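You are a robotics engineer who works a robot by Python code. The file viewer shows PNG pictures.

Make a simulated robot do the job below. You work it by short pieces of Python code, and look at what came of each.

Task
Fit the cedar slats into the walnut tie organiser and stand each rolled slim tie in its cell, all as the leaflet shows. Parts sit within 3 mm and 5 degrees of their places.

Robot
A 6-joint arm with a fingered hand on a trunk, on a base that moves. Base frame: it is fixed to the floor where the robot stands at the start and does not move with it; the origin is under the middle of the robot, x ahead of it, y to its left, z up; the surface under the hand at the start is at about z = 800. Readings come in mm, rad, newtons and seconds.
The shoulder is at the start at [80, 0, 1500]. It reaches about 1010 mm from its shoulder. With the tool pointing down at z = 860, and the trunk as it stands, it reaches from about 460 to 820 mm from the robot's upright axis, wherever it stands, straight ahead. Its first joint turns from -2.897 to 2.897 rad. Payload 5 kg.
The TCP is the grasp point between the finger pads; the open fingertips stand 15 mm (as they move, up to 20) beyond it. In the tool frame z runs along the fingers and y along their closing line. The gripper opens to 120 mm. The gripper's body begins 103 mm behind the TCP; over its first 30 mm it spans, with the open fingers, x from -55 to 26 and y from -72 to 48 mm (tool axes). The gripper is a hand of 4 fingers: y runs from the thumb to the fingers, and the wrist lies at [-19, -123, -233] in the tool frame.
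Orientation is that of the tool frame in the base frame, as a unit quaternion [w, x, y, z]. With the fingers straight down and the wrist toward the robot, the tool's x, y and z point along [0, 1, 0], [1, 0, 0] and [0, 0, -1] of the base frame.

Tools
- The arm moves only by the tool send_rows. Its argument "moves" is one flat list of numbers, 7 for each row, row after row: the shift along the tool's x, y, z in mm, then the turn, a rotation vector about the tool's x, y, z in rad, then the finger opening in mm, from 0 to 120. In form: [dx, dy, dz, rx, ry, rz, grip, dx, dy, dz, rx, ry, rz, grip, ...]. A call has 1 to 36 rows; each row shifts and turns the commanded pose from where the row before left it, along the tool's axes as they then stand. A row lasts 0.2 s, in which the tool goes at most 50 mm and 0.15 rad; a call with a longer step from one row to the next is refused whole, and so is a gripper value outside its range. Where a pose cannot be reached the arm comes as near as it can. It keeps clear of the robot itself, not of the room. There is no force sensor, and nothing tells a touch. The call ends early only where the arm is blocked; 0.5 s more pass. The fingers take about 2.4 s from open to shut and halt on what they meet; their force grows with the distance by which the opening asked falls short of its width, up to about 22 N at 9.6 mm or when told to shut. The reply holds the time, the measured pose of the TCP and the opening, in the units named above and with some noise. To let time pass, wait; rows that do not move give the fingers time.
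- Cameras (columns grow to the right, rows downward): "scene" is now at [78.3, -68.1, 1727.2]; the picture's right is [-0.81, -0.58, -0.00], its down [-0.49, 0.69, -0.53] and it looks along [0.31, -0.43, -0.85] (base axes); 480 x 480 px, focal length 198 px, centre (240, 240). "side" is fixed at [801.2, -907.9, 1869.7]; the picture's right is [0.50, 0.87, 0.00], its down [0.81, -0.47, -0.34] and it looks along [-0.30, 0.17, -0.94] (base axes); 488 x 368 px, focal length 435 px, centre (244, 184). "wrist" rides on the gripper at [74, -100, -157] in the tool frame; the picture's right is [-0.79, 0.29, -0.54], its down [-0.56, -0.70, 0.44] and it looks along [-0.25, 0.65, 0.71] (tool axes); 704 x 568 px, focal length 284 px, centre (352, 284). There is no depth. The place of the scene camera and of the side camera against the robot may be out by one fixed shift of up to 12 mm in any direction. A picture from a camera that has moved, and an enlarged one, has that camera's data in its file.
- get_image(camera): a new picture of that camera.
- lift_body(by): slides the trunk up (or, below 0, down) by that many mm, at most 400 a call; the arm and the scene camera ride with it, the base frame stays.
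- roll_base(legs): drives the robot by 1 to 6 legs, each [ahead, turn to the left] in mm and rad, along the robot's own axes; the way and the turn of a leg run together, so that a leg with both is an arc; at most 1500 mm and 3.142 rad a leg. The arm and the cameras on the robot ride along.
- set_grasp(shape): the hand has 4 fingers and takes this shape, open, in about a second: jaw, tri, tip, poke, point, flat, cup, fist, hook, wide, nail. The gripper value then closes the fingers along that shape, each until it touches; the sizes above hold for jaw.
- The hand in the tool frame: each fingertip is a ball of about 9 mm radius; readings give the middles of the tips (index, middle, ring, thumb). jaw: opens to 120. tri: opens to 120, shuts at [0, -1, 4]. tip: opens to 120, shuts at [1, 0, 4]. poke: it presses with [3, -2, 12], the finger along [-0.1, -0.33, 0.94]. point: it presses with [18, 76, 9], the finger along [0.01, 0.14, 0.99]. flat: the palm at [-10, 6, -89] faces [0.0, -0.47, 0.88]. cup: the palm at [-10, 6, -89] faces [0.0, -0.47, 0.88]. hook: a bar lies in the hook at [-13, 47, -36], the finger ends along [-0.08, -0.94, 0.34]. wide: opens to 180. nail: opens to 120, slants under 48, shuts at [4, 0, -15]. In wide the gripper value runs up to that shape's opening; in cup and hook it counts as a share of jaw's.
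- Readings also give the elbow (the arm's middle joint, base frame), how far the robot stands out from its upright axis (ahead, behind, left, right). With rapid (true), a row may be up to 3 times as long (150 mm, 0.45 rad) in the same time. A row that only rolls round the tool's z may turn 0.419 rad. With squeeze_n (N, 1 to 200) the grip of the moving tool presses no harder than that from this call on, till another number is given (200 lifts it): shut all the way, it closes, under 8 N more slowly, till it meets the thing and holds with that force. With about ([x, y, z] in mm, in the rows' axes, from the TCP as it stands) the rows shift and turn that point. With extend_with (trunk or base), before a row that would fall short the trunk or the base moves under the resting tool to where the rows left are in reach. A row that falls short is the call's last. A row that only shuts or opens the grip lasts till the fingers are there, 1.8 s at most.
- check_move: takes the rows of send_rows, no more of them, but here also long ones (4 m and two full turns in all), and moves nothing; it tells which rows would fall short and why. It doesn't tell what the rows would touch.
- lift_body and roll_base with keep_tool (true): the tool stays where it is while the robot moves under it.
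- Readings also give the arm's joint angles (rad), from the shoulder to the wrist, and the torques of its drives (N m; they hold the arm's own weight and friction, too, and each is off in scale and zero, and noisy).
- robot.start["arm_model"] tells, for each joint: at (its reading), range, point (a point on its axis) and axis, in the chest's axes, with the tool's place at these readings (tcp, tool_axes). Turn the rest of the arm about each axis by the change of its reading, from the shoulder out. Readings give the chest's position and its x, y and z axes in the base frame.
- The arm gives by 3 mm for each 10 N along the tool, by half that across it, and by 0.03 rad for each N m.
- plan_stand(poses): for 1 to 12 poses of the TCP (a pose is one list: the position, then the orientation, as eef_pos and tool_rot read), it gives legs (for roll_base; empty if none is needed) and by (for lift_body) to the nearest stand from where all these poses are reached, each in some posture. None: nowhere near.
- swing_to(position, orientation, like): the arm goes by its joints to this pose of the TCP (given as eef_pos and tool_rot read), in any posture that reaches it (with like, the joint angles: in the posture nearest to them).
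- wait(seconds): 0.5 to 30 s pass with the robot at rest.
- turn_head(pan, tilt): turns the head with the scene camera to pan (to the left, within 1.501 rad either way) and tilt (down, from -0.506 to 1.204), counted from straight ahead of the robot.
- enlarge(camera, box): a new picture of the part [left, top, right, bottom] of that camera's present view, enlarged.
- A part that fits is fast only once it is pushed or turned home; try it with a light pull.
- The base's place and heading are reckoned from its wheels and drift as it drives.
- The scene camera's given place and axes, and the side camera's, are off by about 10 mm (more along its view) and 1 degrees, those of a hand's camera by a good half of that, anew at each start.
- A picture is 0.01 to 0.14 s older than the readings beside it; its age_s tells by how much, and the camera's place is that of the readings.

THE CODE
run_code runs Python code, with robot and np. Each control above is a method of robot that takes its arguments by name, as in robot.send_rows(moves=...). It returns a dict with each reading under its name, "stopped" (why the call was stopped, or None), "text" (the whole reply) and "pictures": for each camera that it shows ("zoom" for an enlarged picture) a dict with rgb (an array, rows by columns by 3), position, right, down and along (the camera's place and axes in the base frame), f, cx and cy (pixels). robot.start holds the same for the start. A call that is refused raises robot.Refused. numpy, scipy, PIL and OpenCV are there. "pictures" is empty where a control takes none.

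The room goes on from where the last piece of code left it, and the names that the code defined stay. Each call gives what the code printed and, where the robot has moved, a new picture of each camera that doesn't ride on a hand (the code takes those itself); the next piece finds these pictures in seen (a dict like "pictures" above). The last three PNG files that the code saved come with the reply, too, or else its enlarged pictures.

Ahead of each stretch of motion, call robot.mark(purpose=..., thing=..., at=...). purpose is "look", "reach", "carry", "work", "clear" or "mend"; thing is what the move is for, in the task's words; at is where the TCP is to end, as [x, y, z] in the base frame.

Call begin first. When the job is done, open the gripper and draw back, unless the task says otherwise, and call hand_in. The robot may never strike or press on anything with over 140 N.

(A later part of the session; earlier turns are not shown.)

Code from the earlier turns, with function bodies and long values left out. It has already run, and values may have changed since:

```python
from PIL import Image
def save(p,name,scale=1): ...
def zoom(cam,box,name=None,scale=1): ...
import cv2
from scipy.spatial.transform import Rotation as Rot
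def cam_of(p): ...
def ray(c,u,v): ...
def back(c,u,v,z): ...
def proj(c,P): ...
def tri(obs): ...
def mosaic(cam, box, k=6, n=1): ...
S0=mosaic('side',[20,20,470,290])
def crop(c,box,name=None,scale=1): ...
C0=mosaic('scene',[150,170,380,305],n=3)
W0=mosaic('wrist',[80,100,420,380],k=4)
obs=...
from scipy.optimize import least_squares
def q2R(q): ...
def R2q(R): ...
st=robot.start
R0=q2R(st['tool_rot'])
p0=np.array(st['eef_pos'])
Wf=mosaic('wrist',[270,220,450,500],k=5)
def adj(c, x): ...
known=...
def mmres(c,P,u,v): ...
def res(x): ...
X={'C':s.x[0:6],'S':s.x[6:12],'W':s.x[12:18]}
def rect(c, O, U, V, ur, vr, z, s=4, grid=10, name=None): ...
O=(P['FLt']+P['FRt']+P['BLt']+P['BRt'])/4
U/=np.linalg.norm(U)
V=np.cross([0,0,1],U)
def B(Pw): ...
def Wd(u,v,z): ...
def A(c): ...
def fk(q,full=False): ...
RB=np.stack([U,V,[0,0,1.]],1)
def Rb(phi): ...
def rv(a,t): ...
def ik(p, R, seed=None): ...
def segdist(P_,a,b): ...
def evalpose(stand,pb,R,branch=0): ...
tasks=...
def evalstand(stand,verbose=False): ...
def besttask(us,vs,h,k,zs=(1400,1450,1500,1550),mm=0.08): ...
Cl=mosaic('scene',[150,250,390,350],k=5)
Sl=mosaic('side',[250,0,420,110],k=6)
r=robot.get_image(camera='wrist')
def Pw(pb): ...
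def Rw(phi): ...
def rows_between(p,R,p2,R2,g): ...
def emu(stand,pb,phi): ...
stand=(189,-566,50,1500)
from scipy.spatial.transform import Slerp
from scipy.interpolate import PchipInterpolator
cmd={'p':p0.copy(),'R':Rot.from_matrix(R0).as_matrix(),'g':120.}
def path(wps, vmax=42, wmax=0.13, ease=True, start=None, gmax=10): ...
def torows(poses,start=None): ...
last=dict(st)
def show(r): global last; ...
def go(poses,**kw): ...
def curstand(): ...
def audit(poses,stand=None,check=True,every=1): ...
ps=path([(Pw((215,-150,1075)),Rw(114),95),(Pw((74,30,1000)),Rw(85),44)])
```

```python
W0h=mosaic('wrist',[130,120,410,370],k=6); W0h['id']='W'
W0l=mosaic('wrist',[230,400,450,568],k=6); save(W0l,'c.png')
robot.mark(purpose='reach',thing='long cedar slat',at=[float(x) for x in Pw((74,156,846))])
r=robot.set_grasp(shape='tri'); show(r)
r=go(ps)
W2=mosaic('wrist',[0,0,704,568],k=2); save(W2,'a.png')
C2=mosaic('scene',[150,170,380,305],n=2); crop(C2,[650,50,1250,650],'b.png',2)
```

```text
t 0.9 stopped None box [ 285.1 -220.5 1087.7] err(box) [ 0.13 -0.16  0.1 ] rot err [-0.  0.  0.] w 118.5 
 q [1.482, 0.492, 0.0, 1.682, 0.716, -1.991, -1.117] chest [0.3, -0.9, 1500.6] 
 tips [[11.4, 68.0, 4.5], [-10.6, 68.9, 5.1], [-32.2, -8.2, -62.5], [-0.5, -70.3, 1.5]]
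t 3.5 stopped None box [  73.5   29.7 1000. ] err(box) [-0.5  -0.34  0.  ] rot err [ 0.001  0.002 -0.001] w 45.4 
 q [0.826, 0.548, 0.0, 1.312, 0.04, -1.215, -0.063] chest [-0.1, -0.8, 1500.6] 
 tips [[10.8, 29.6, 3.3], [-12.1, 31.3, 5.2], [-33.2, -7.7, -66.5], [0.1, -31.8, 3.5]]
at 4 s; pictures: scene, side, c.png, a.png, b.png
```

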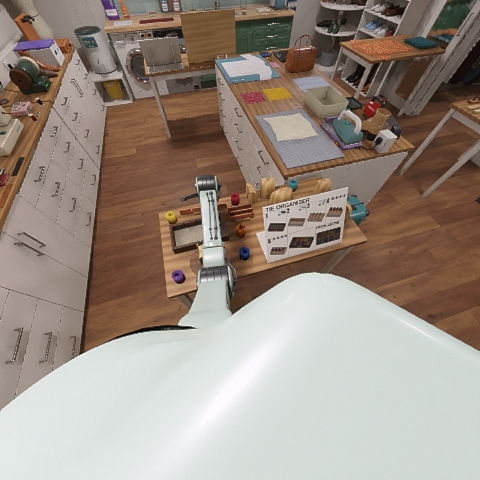

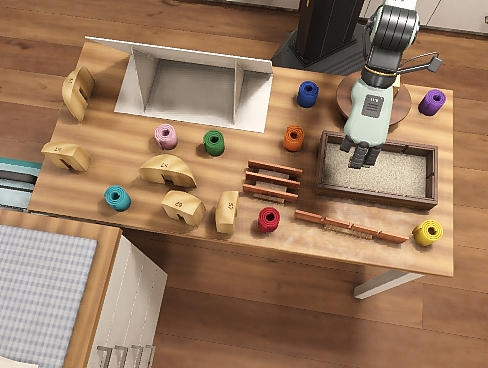

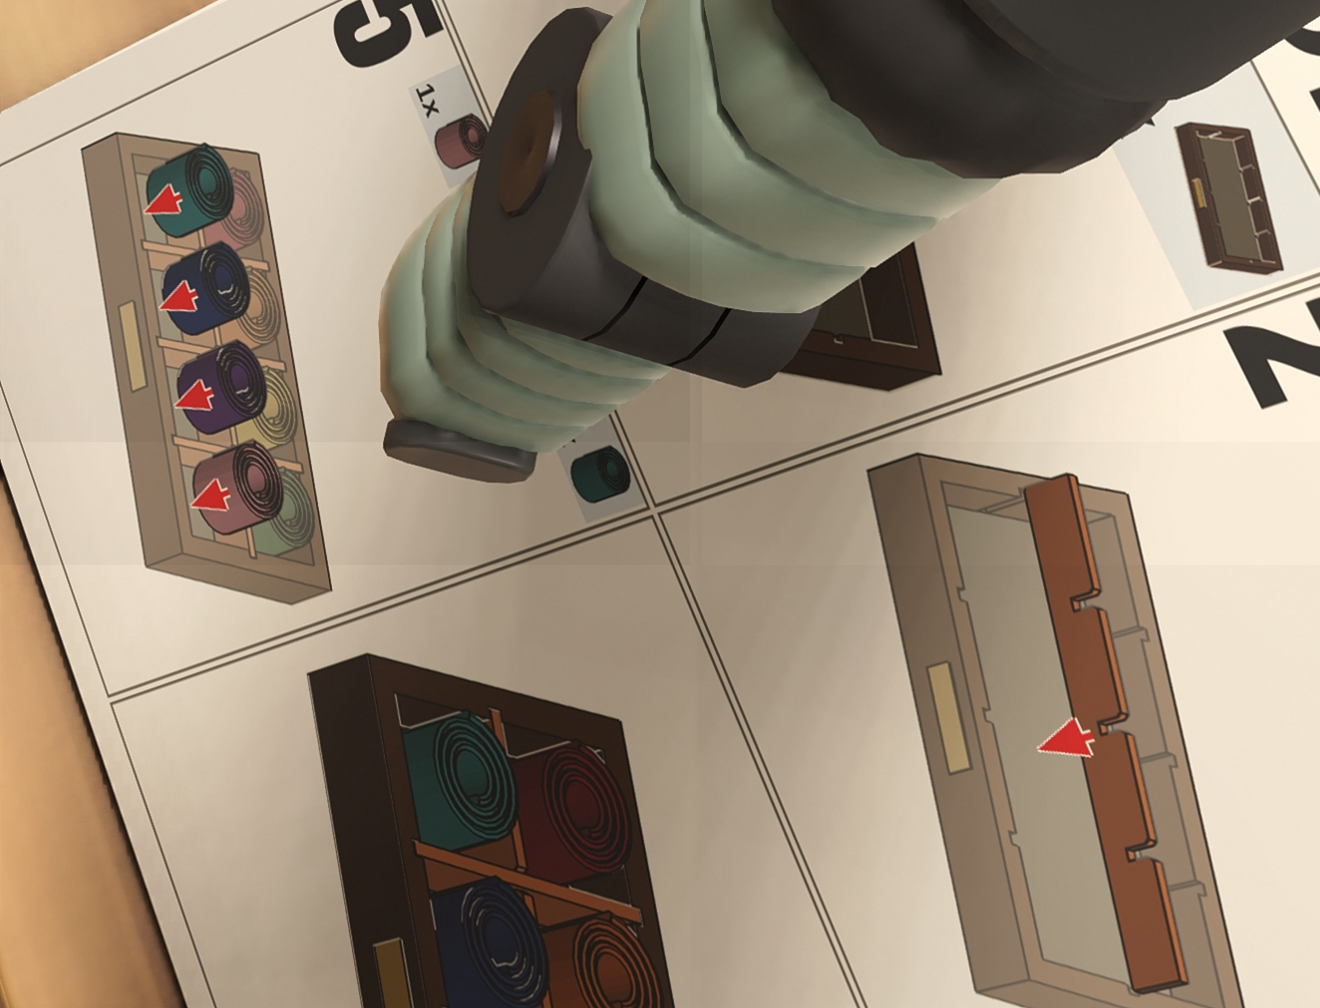

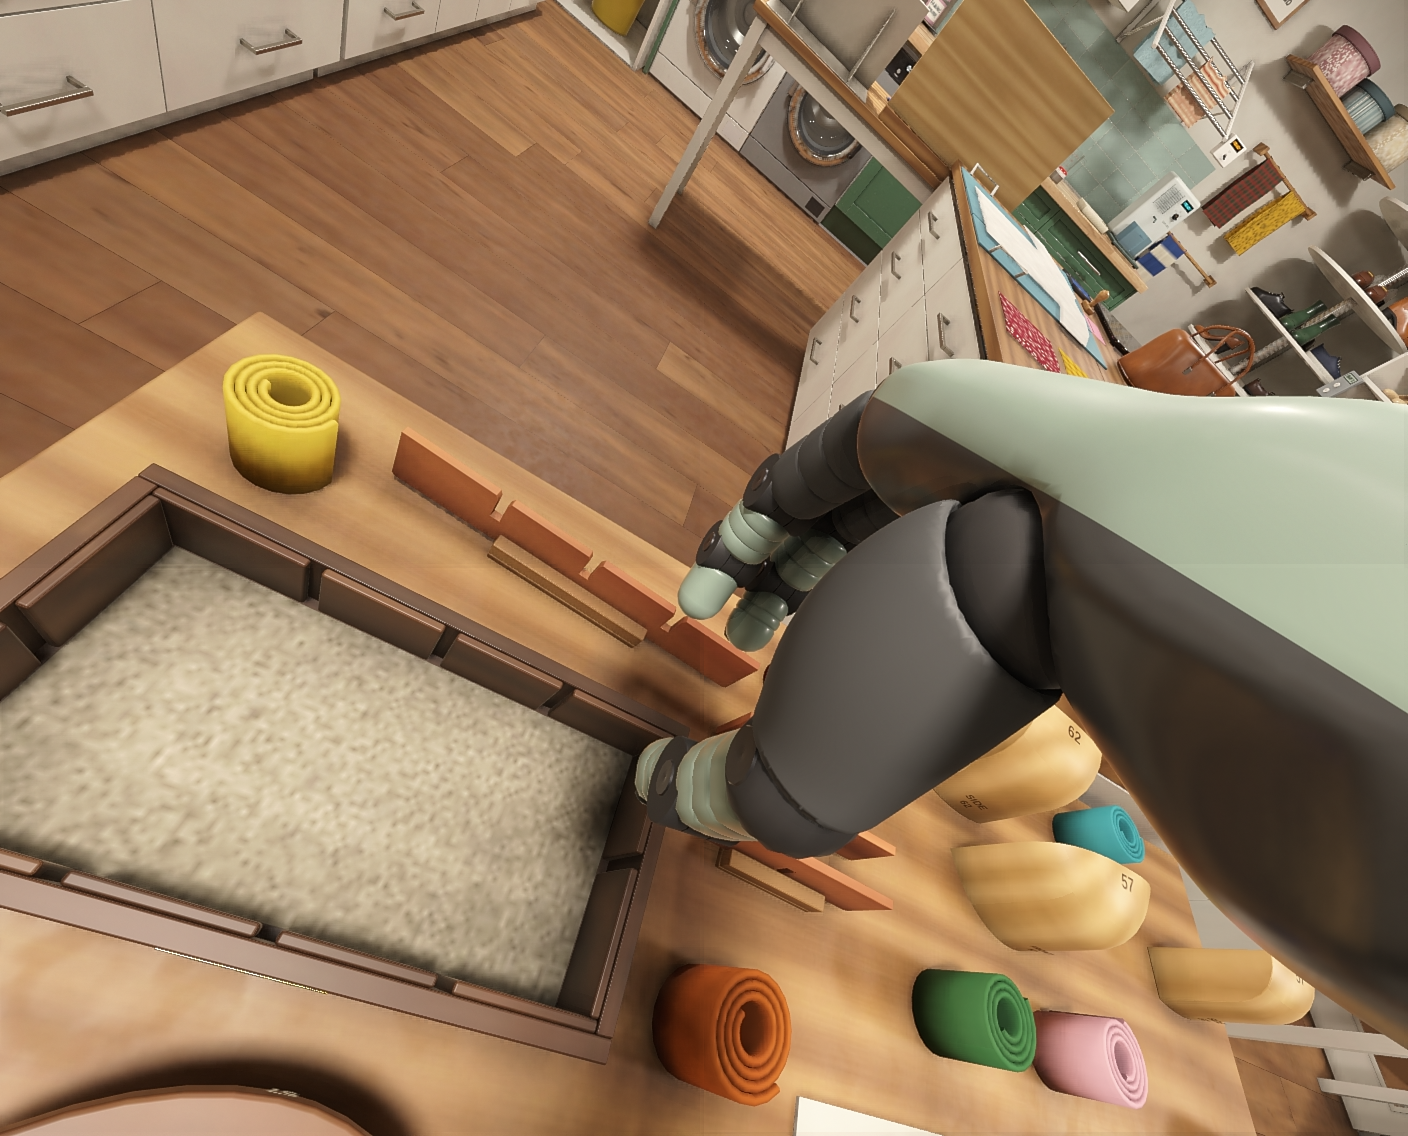

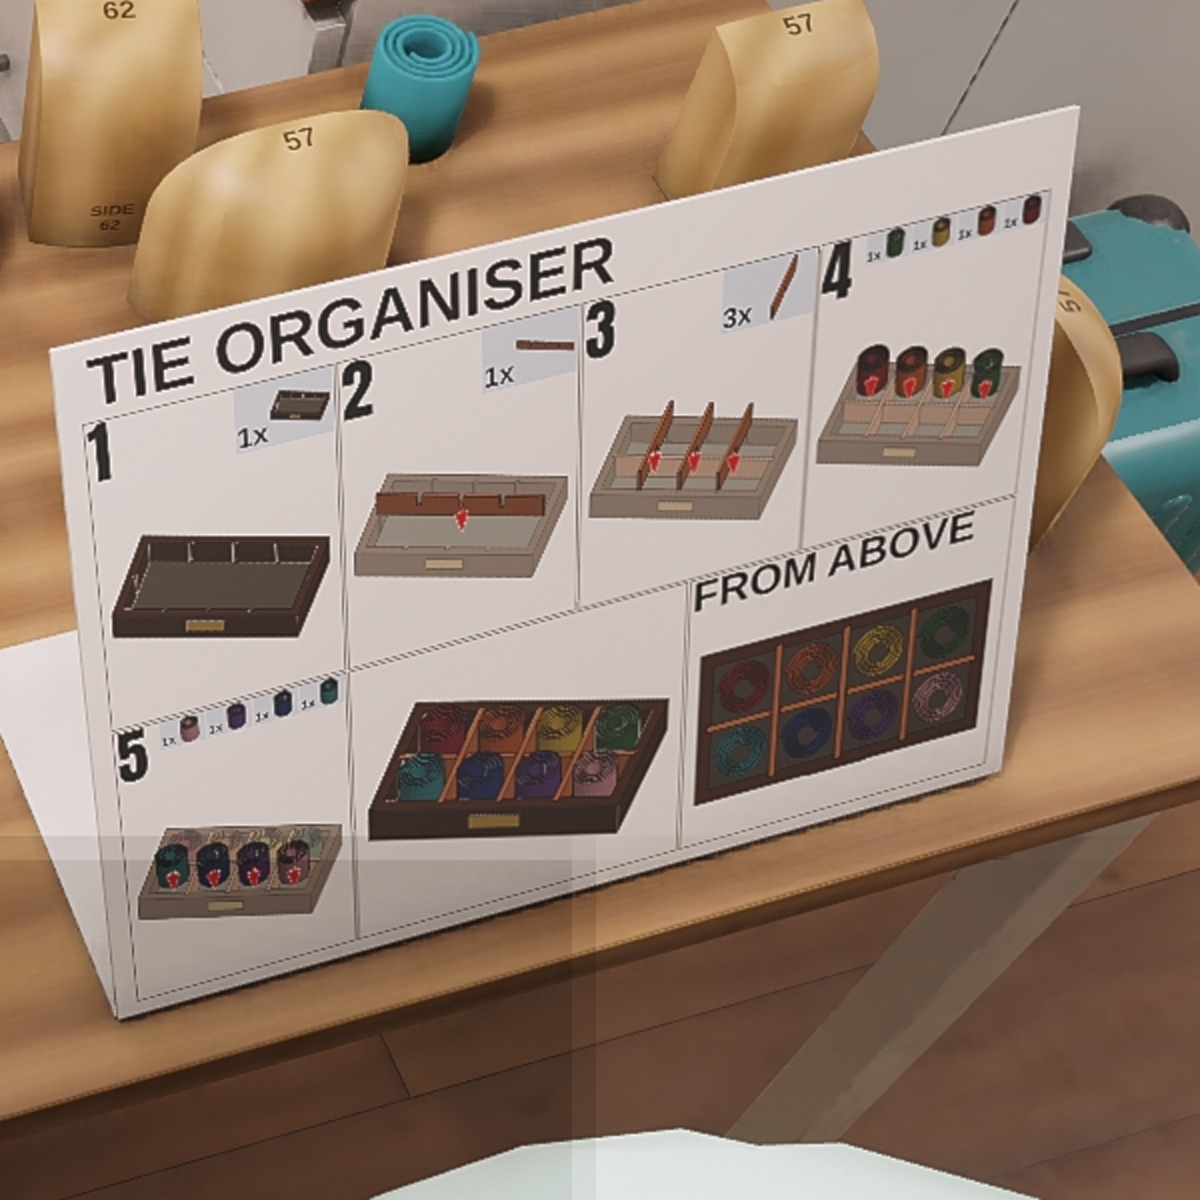

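```python
W2h=mosaic('wrist',[0,140,600,568],k=4); W2h['id']='W'; rd2=dict(last)
S2=mosaic('side',[300,0,470,260],k=6); S2['id']='S'
rect(A(W2h),O,U,V,(-160,160),(-90,90),858.5,s=4.5,name='a.png')
rect(A(W2h),O,U,V,(-170,350),(-90,220),853.5,s=3,grid=20,name='b.png')
crop(S2,[150,0,900,1050],'c.png',1.2)
```

```text
at 4 s; pictures: a.png, b.png, c.png
```

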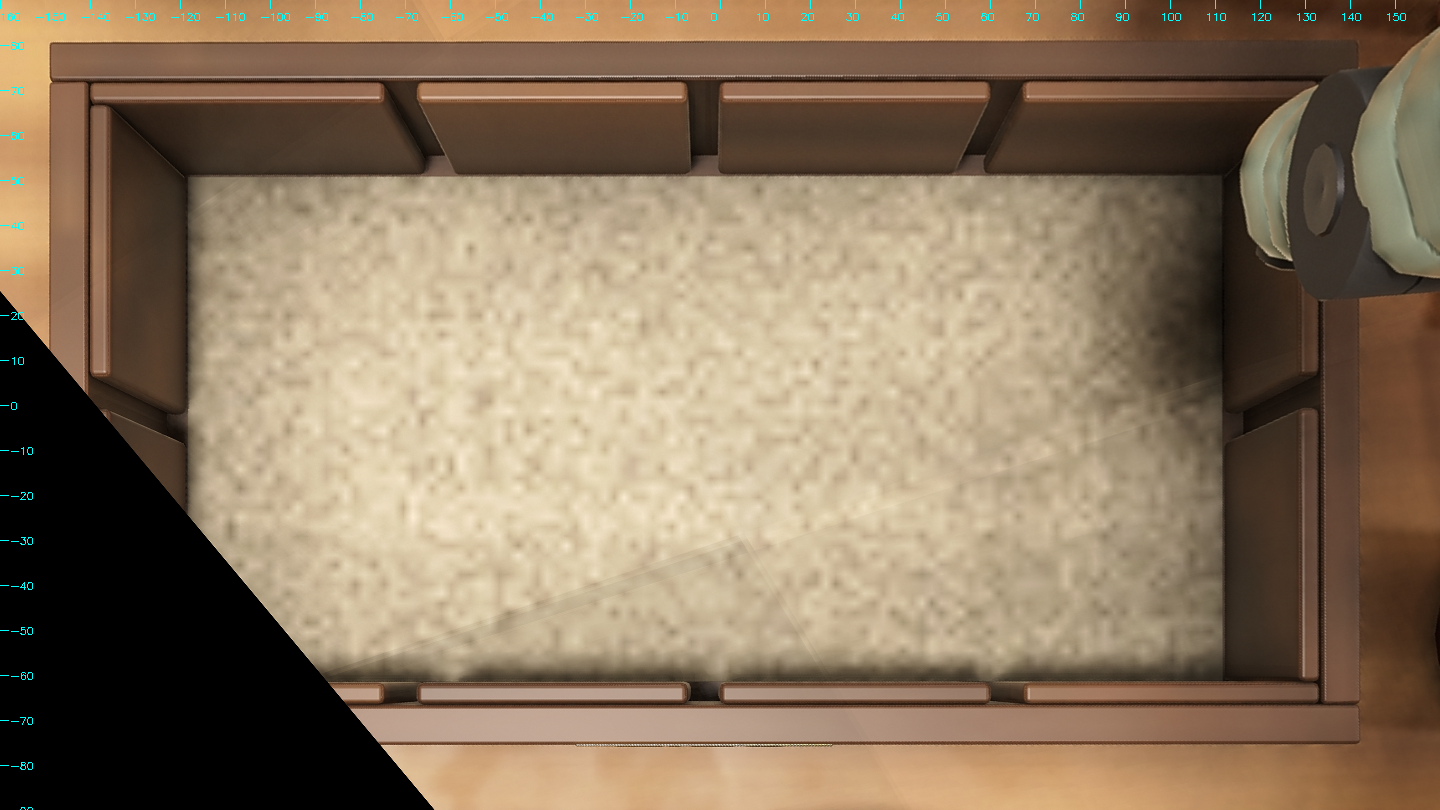

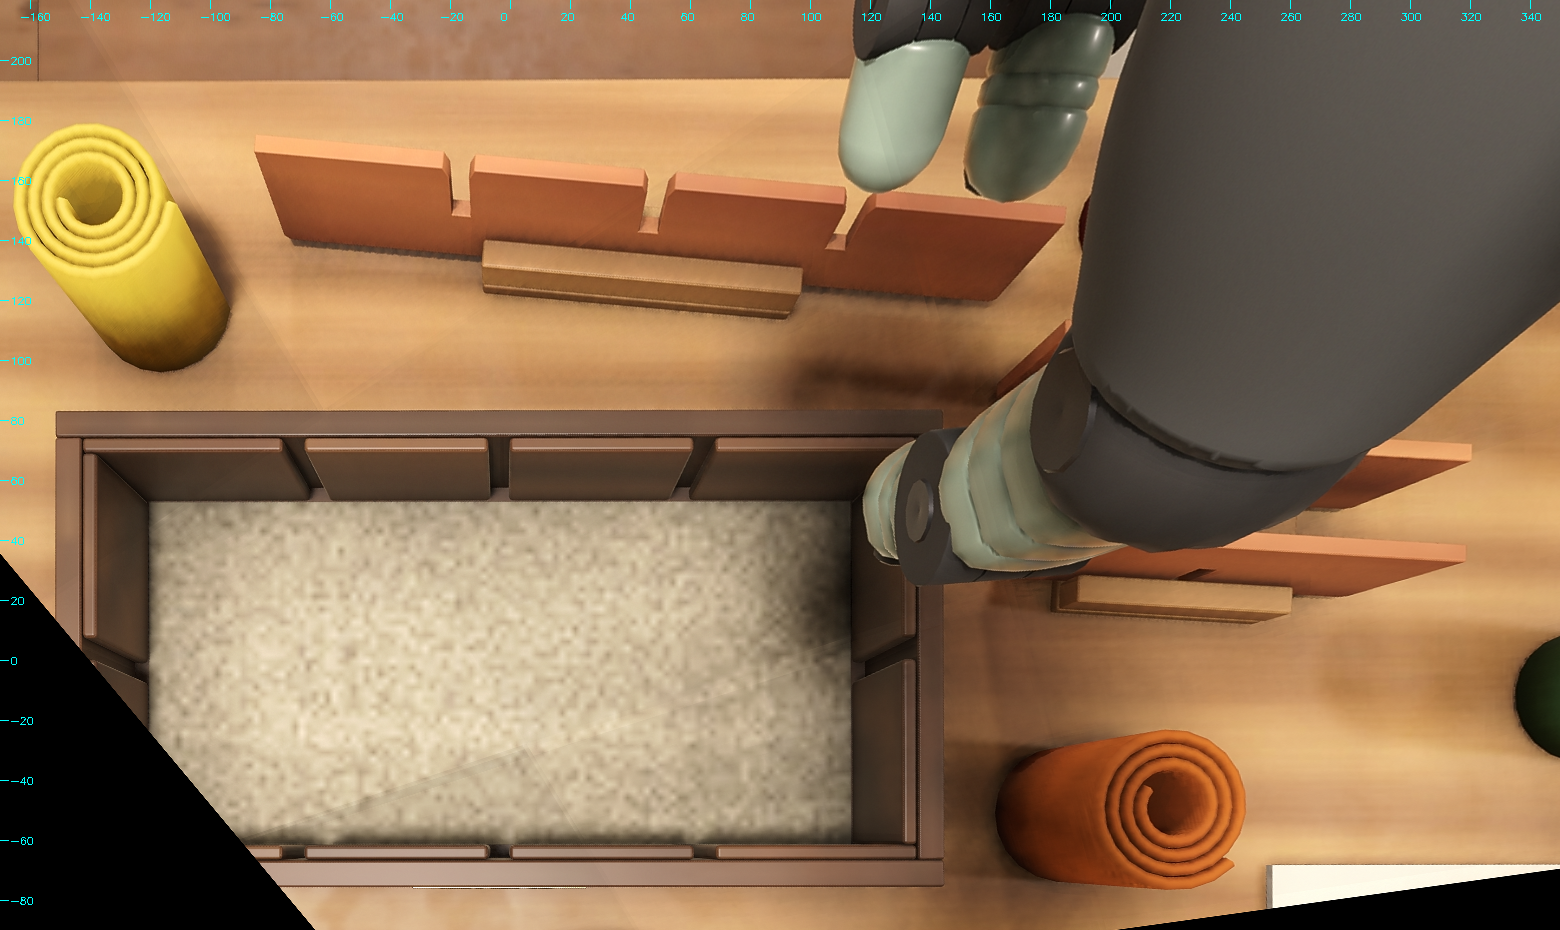

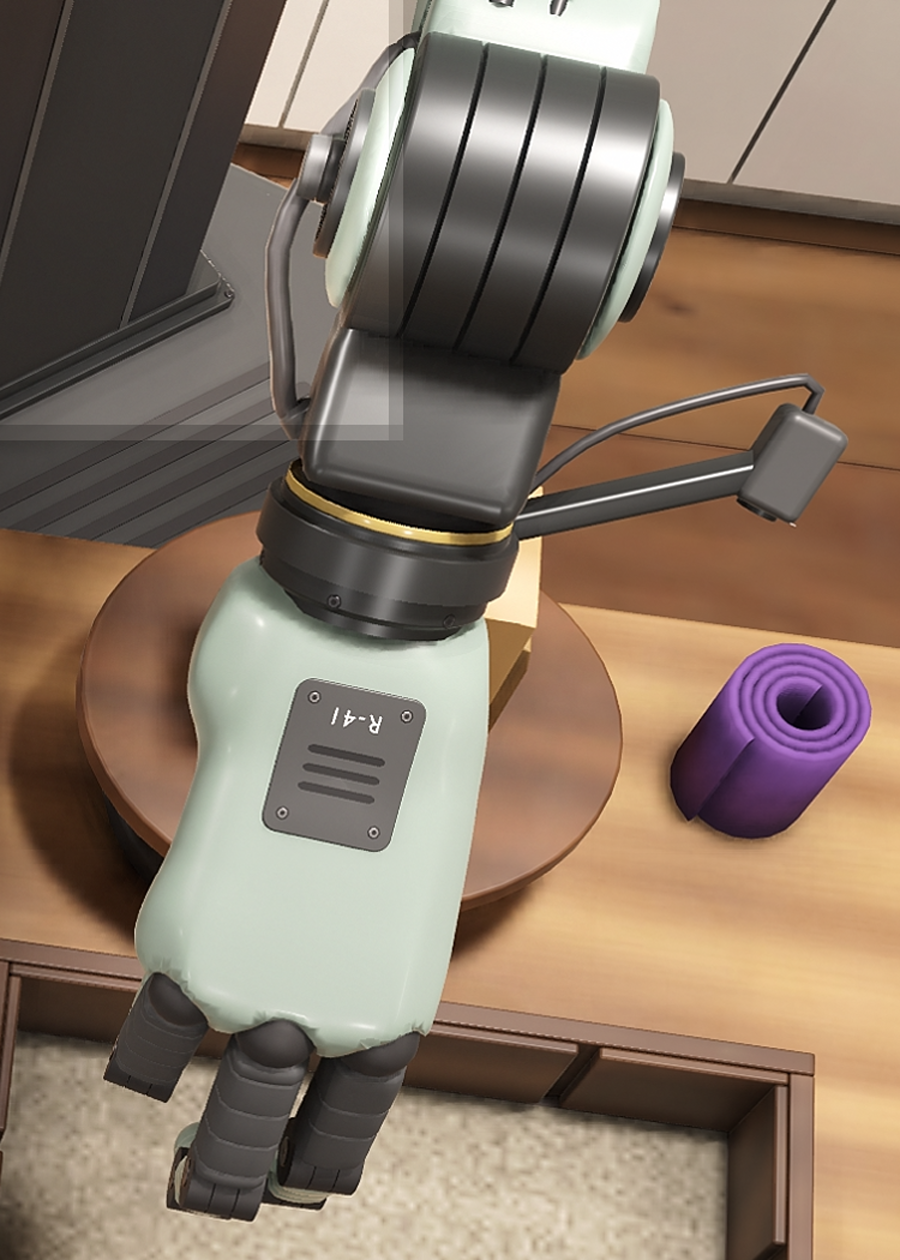

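```python
rect(A(W0h),O,U,V,(-160,160),(-90,90),858.5,s=4.5,name='a.png')
rect(A(W0h),O,U,V,(-170,350),(-90,220),853.5,s=3,grid=20,name='b.png')
rect(A(C0),O,U,V,(-160,160),(-90,90),858.5,s=4.5,name='c.png')
print([proj(A(W2h),np.array(rd2['eef_pos'])+q2R(rd2['tool_rot'])@np.array(t)) for t in rd2['fingertips']])
```

```text
[array([1403.16 ,  645.827]), array([1496.693,  709.117]), array([1891.865,  834.507]), array([1338.57 ,  991.941])]
at 4 s; pictures: a.png, b.png, c.png
```

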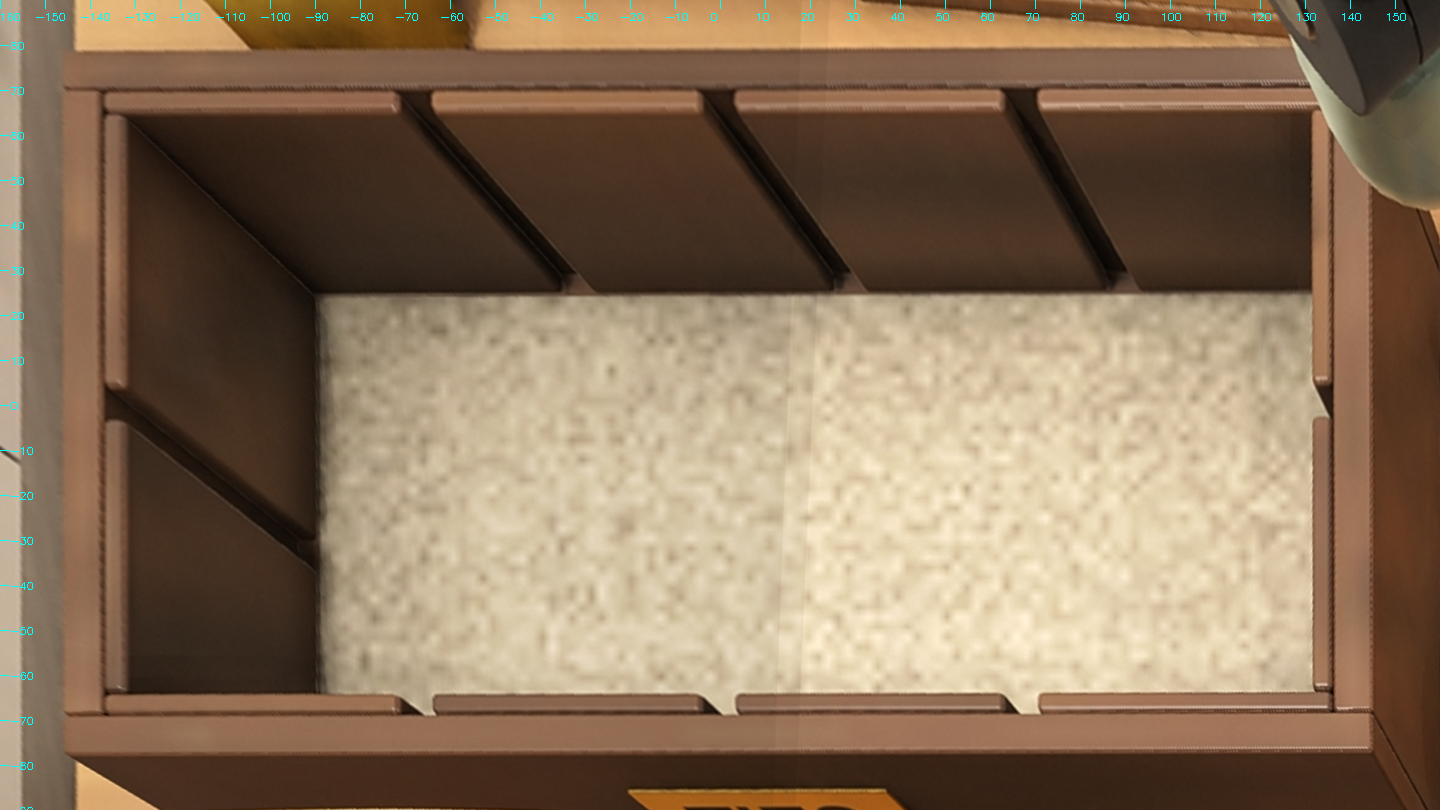

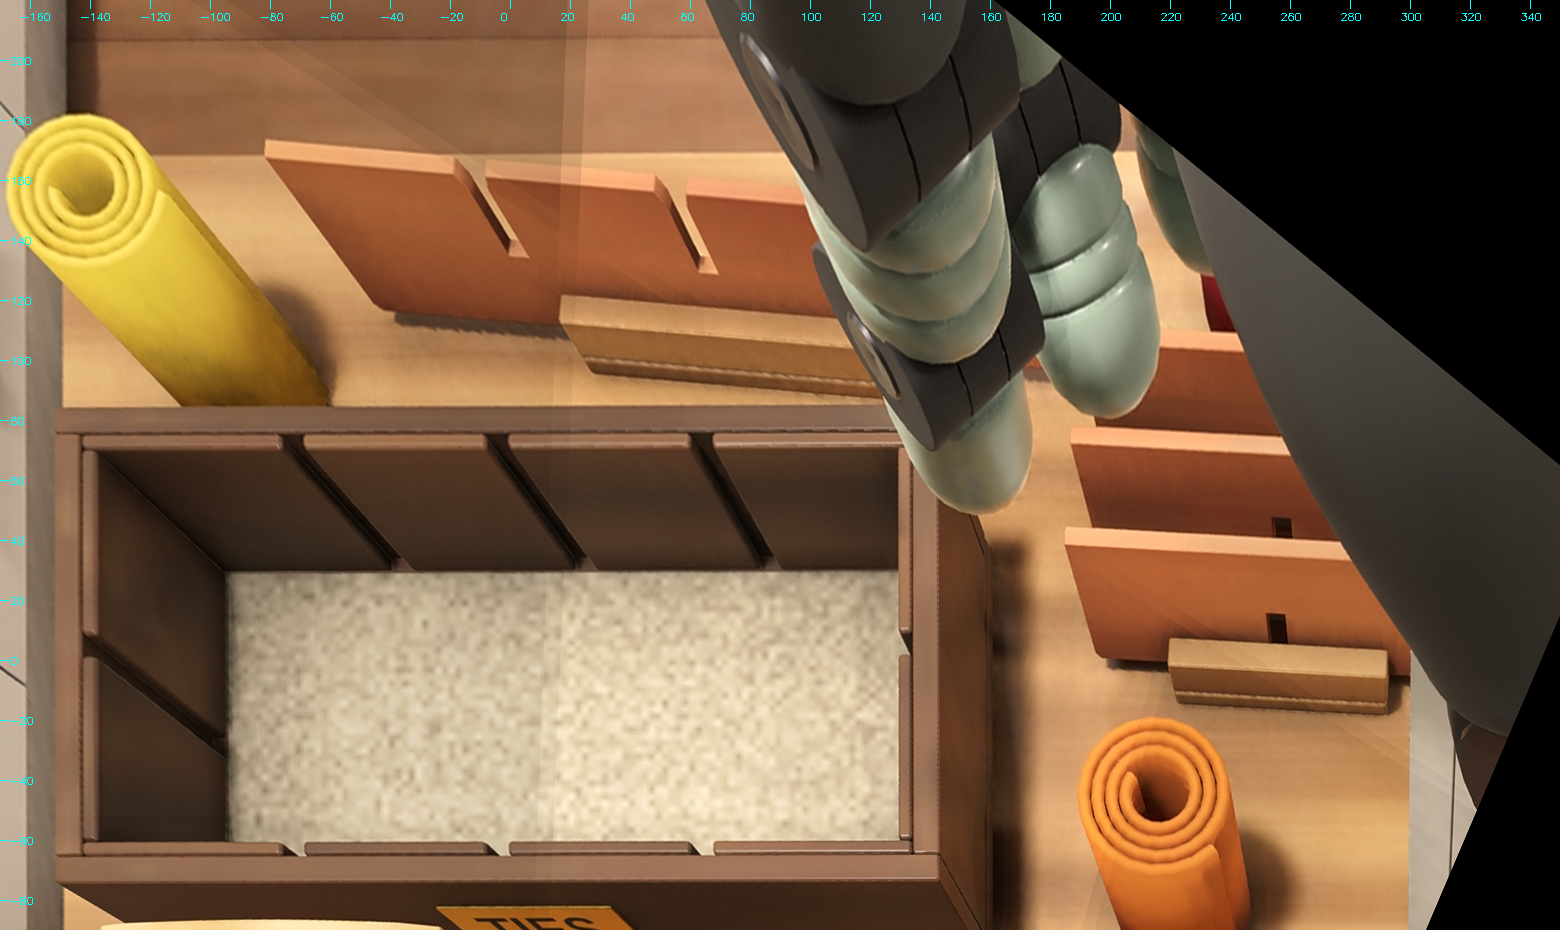

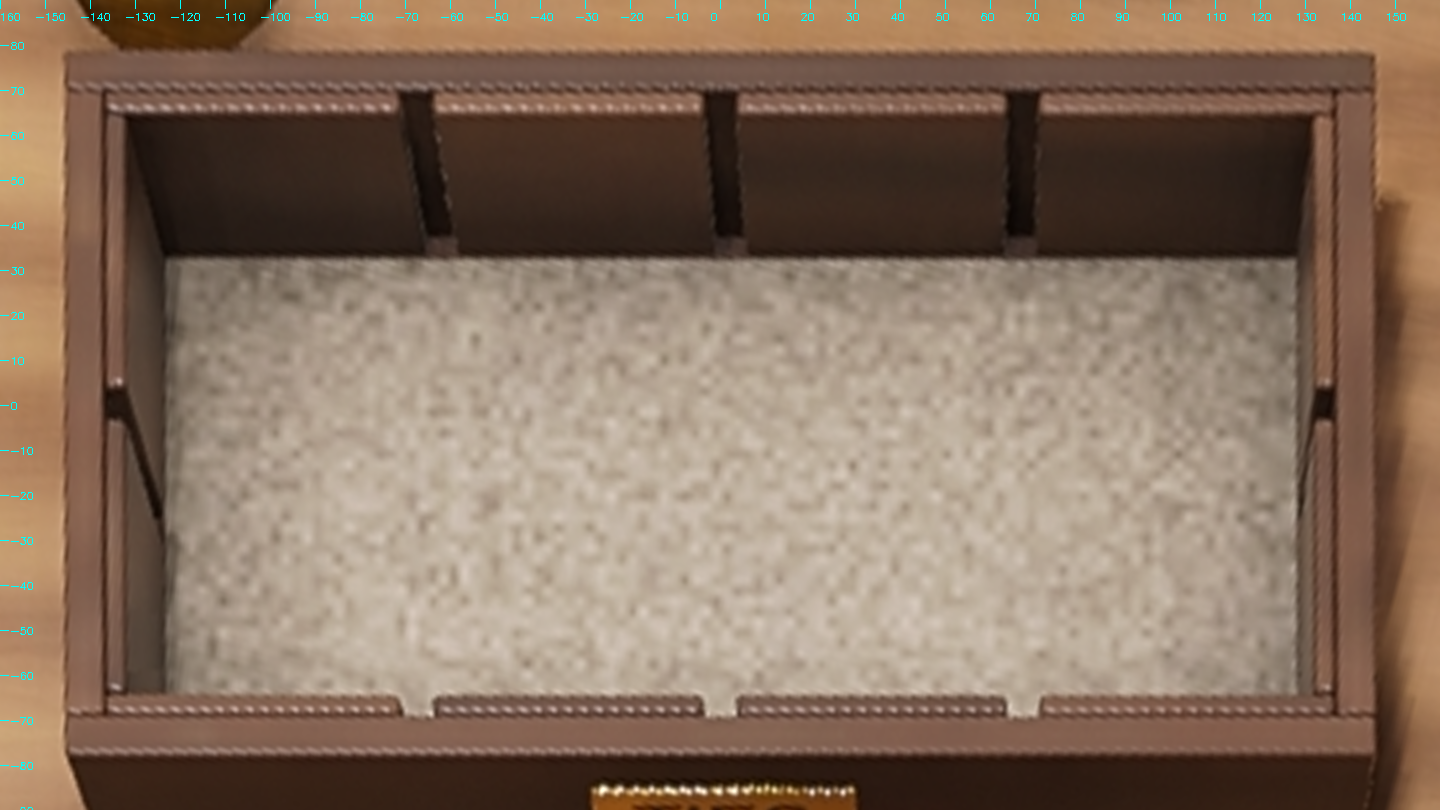

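```python
def drawball(c,im,Pc,r=9,col=(255,0,0)):
    d=Pc-c['position'];D=np.linalg.norm(d);d/=D;a=np.cross(d,[0.3,0.5,0.8]);a/=np.linalg.norm(a);b=np.cross(d,a)
    t=np.linspace(0,2*np.pi,60);k=r/np.sqrt(1-(r/D)**2)
    q=proj(c,Pc+k*(np.cos(t)[:,None]*a+np.sin(t)[:,None]*b))-0.5
    cv2.polylines(im,[np.round(q*16).astype(np.int32)],True,col,1,cv2.LINE_AA,4)
def tipsw(rd): return [np.array(rd['eef_pos'])+q2R(rd['tool_rot'])@np.array(t) for t in rd['fingertips']]
Wg=mosaic('wrist',[300,250,410,420],k=6); Wg['id']='W'
im=Wg['rgb'].copy()
for t in tipsw(rd2): drawball(A(Wg),im,t)
Image.fromarray(im).save('a.png'); print([proj(A(Wg),t) for t in tipsw(rd2)])
```

```text
[array([304.741, 308.741]), array([445.04 , 403.676]), array([1037.797,  591.761]), array([207.856, 827.912])]
at 4 s; pictures: a.png
```

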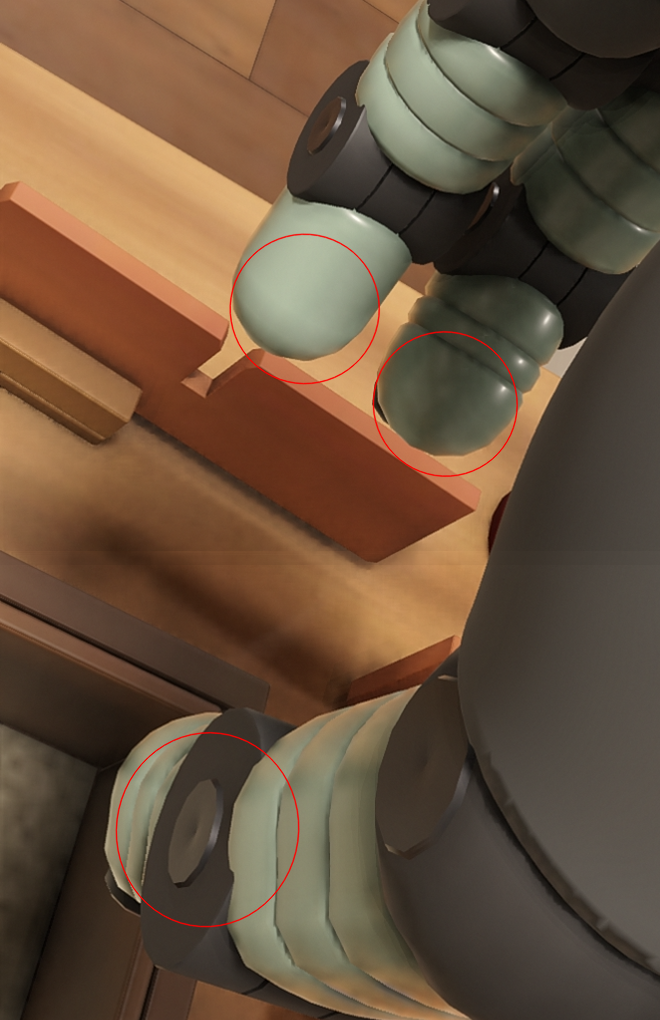

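```python
def fromrect(c,x,y,u0,v1,s,z): 
    q=proj(A(c),Wd(u0+x/s,v1-y/s,z)); return (c,q[0],q[1])
ra=lambda c,x,y: fromrect(c,x,y,-160,90,4.5,858.5)
rb=lambda c,x,y: fromrect(c,x,y,-170,220,3,853.5)
rs=lambda c,x,y: fromrect(c,x,y,-140,220,3,853.5)
bo=[]
for c,d in ((S0,dict(iBL=(106,93),iBR=(1335,93),iFL=(106,716),iFR=(1335,716),BL=(67,57),BR=(1373,56),FL=(67,755),FR=(1373,755),b1=(418.5,103),b2=(720.5,103),b3=(1023.5,103),f1=(418.5,705),f2=(720.5,705),f3=(1023.5,705),l=(116,404.5),r=(1324,405),zFL=(198,600))),
 (W2h,dict(iBL=(89,81),iFR=(1321,703),BL=(50,43),BR=(1358,41),FR=(1359,743),b1=(401,91),b2=(703.5,91),b3=(1006,90),f1=(401,693),f2=(704.5,693),f3=(1007,693),r=(1310,391.5),zBL=(188,177),zBR=(1224,175))),
 (W0h,dict(iBL=(103,89),iFL=(104,714),iFR=(1334,711),BL=(64,52),FL=(65,753),FR=(1372,751),b1=(416,100),b2=(718.5,99),b3=(1021,98),f1=(417,704),f2=(719.5,704),f3=(1022,703),l=(115,403),r=(1322,400.5),zBL=(316,294))),
 (C0,dict(iBL=(105,91),iBR=(1336,91),iFL=(106,715),iFR=(1336,715),BL=(66,52),BR=(1374,54),FL=(67,754),FR=(1375,754),zBL=(165,257),zBR=(1297,257)))):
    for k,(x,y) in d.items(): bo.append((k,)+ra(c,x,y))
obs['longL']=[obs['longL'][0],rs(S0,177,149),rb(W2h,256,143),rb(W0h,265.5,148)]
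obs['longR']=[obs['longR'][0],rs(S0,988,222),rb(W2h,1064,215)]
obs['s1L']=[obs['s1L'][0],rs(S0,976,537),rb(W0h,1065,536)]
obs['s2L']=[rs(S0,982,436),rb(W0h,1071,434)]
obs['s1R']=[rs(S0,1385,562),rb(W2h,1465,553)]
obs['s2R']=[rs(S0,1391,461),rb(W2h,1471,452)]
obs['s3L']=[obs['s3L'][0],rs(S0,988,336)]
obs['s3R']=[obs['s3R'][0],rs(S0,1397,360)]
obs['tabBL']=obs['tabBL'][:2]+[(W2,259,312)]; W2['id']='W'
names=[k for k in obs if k not in('FLt','FRt','BLt','BRt','blk1','blk2')]
level=[['tabFL','tabBL','FRb'],['yellow','purple','blue','orange','red'],['longL','longR','s1L','s2L','s3L','s3R','s1R','s2R'],['blk3','blk4']]
t2=tipsw(rd2)
known=known[:7]+[(t2[0],Wg,300,294,1),(t2[1],Wg,446,389,1),(t2[3],Wg,190,812,2)]
def boxpt(k,m):
    a,b,ai,bi,pit,zr,zf=m
    sx=-1 if k[-1]=='L' else 1; sy=1 if (len(k)>1 and k[-2]=='B') else -1
    if k in('BL','BR','FL','FR'): return np.array([sx*a,sy*b,zr])
    if k[0]=='i': return np.array([sx*ai,sy*bi,zr])
    if k[0]=='z': return np.array([sx*(ai-4.5),sy*(bi-4.5),zf])
    if k[0] in 'bf': return np.array([(int(k[1])-2)*pit,(bi-2.3)*(1 if k[0]=='b' else -1),zr])
    return np.array([(ai-2.3)*(1 if k=='r' else -1),0,zr])
VIEW={id(W0):0,id(W0h):0,id(Wf):None,id(W2):1,id(W2h):1,id(Wg):None}
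def res(x):
    X={'C':x[0:6],'S':x[6:12],'W':x[12:18]}; bx=x[18:21]; m=x[21:28]; ve=x[28:40].reshape(2,6); P=dict(zip(names,x[40:].reshape(-1,3))); r=[]
    cache={}
    def AA(c):
        if id(c) not in cache:
            xx=X[c['id']].copy()
            if VIEW.get(id(c)) is not None: xx=xx+ve[VIEW[id(c)]]
            cache[id(c)]=adj(c,xx)
        return cache[id(c)]
    Rz=rv(np.array([0,0,1.]),bx[2])
    for k,c,u,v in bo: r+=list(mmres(AA(c),Rz@boxpt(k,m)+[bx[0],bx[1],0],u,v)/(0.5 if c['id']=='C' else 0.25))
    for k in names:
        for c,u,v in obs[k]: r+=list(mmres(AA(c),P[k],u,v)/(0.35 if (k[0] in 'ls' and c['id']!='C') else 0.8))
    for T,c,u,v,s in known: r+=list(mmres(AA(c),T,u,v)/s)
    for L in level:
        z=np.array([P[k][2] for k in L]); r+=list((z-z.mean())/0.4)
    r+=list(X['C']/[10,10,12,.015,.015,.015])+list(X['S']/[10,10,12,.015,.015,.015])+list(X['W']/[4,4,6,.008,.008,.008])+list((ve/[.4,.4,.4,.001,.001,.001]).ravel())
    return np.array(r)
x0=np.r_[X['C'],X['S'],X['W'],O[0],O[1],np.arctan2(U[1],U[0]),145.3,77.4,136.7,69.2,67.3,858.5,814,np.zeros(12),np.concatenate([tri([(A(c),u,v) for c,u,v in obs[k]])[0] for k in names])]
s=least_squares(res,x0,loss='soft_l1',x_scale='jac')
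x=s.x; cov=np.linalg.inv(s.jac.T@s.jac); sd=np.sqrt(np.diag(cov))
print(x[:18].reshape(3,6),'\n',sd[:18].reshape(3,6),'\nbox',x[18:28],sd[18:28],'\n',x[28:40])
print('rms',np.sqrt(np.mean(res(x)**2)))
X={'C':x[0:6],'S':x[6:12],'W':x[12:18]}; BM=x[21:28]; P=dict(zip(names,x[40:].reshape(-1,3)))
O=np.array([x[18],x[19],BM[5]]);U=np.array([np.cos(x[20]),np.sin(x[20]),0]);V=np.cross([0,0,1],U);RB=np.stack([U,V,[0,0,1.]],1)
for k in names: print(k,B(P[k]).round(1))
for T,c,u,v,s_ in known: print(mmres(A(c),T,u,v))
```

```text
[[ 2.729  0.126 -0.17  -0.012 -0.005  0.01 ]
 [-5.585  6.73  -1.576  0.001 -0.01  -0.012]
 [ 2.216  4.569  8.103  0.003 -0.006  0.   ]] 
 [[2.75  2.458 3.322 0.002 0.002 0.003]
 [2.494 2.489 2.999 0.002 0.002 0.003]
 [0.643 0.82  1.788 0.002 0.002 0.002]] 
box [ 602.902 -420.927   -2.242  146.875   78.674  138.141   69.977   67.99   855.889  812.704] [1.049 1.234 0.003 0.397 0.226 0.368 0.186 0.195 1.155 1.217] 
 [ 0.074 -0.058 -0.075 -0.    -0.    -0.    -0.003  0.146  0.045  0.     0.     0.   ]
rms 0.5286938175613293
FRb [147.1 -75.6 800.1]
tabFL [-208.3 -292.3  799.9]
tabBL [-208.8  235.5  800. ]
longL [-82.2 172.1 850.3]
longR [191.1 147.5 850.2]
yellow [-134.   146.2  859.8]
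purple [-140.8 -220.5  859.9]
blue [ 197.9 -194.8  859.8]
orange [219.4 -53.3 860.1]
red [251.8 175.3 859.8]
s1L [187.2  41.1 850.3]
s2L [189.3  75.2 850.3]
s3L [191.3 109.  850.3]
s3R [329.4 100.9 850.3]
blk3 [  70.7 -220.   964.9]
blk4 [  -9.4 -220.3  965.1]
s1R [325.3  32.9 850.3]
s2R [327.4  66.9 850.4]
[-0.141 -0.663]
[-1.056 -0.779]
[ 1.623 -3.744]
[-3.021 -0.106]
[ 0.167 -0.882]
[ 0.194 -1.586]
[1.845 0.148]
[0.352 0.785]
[-0.428  0.839]
[1.472 0.141]
at 4 s; pictures: none, as the robot has not moved
```

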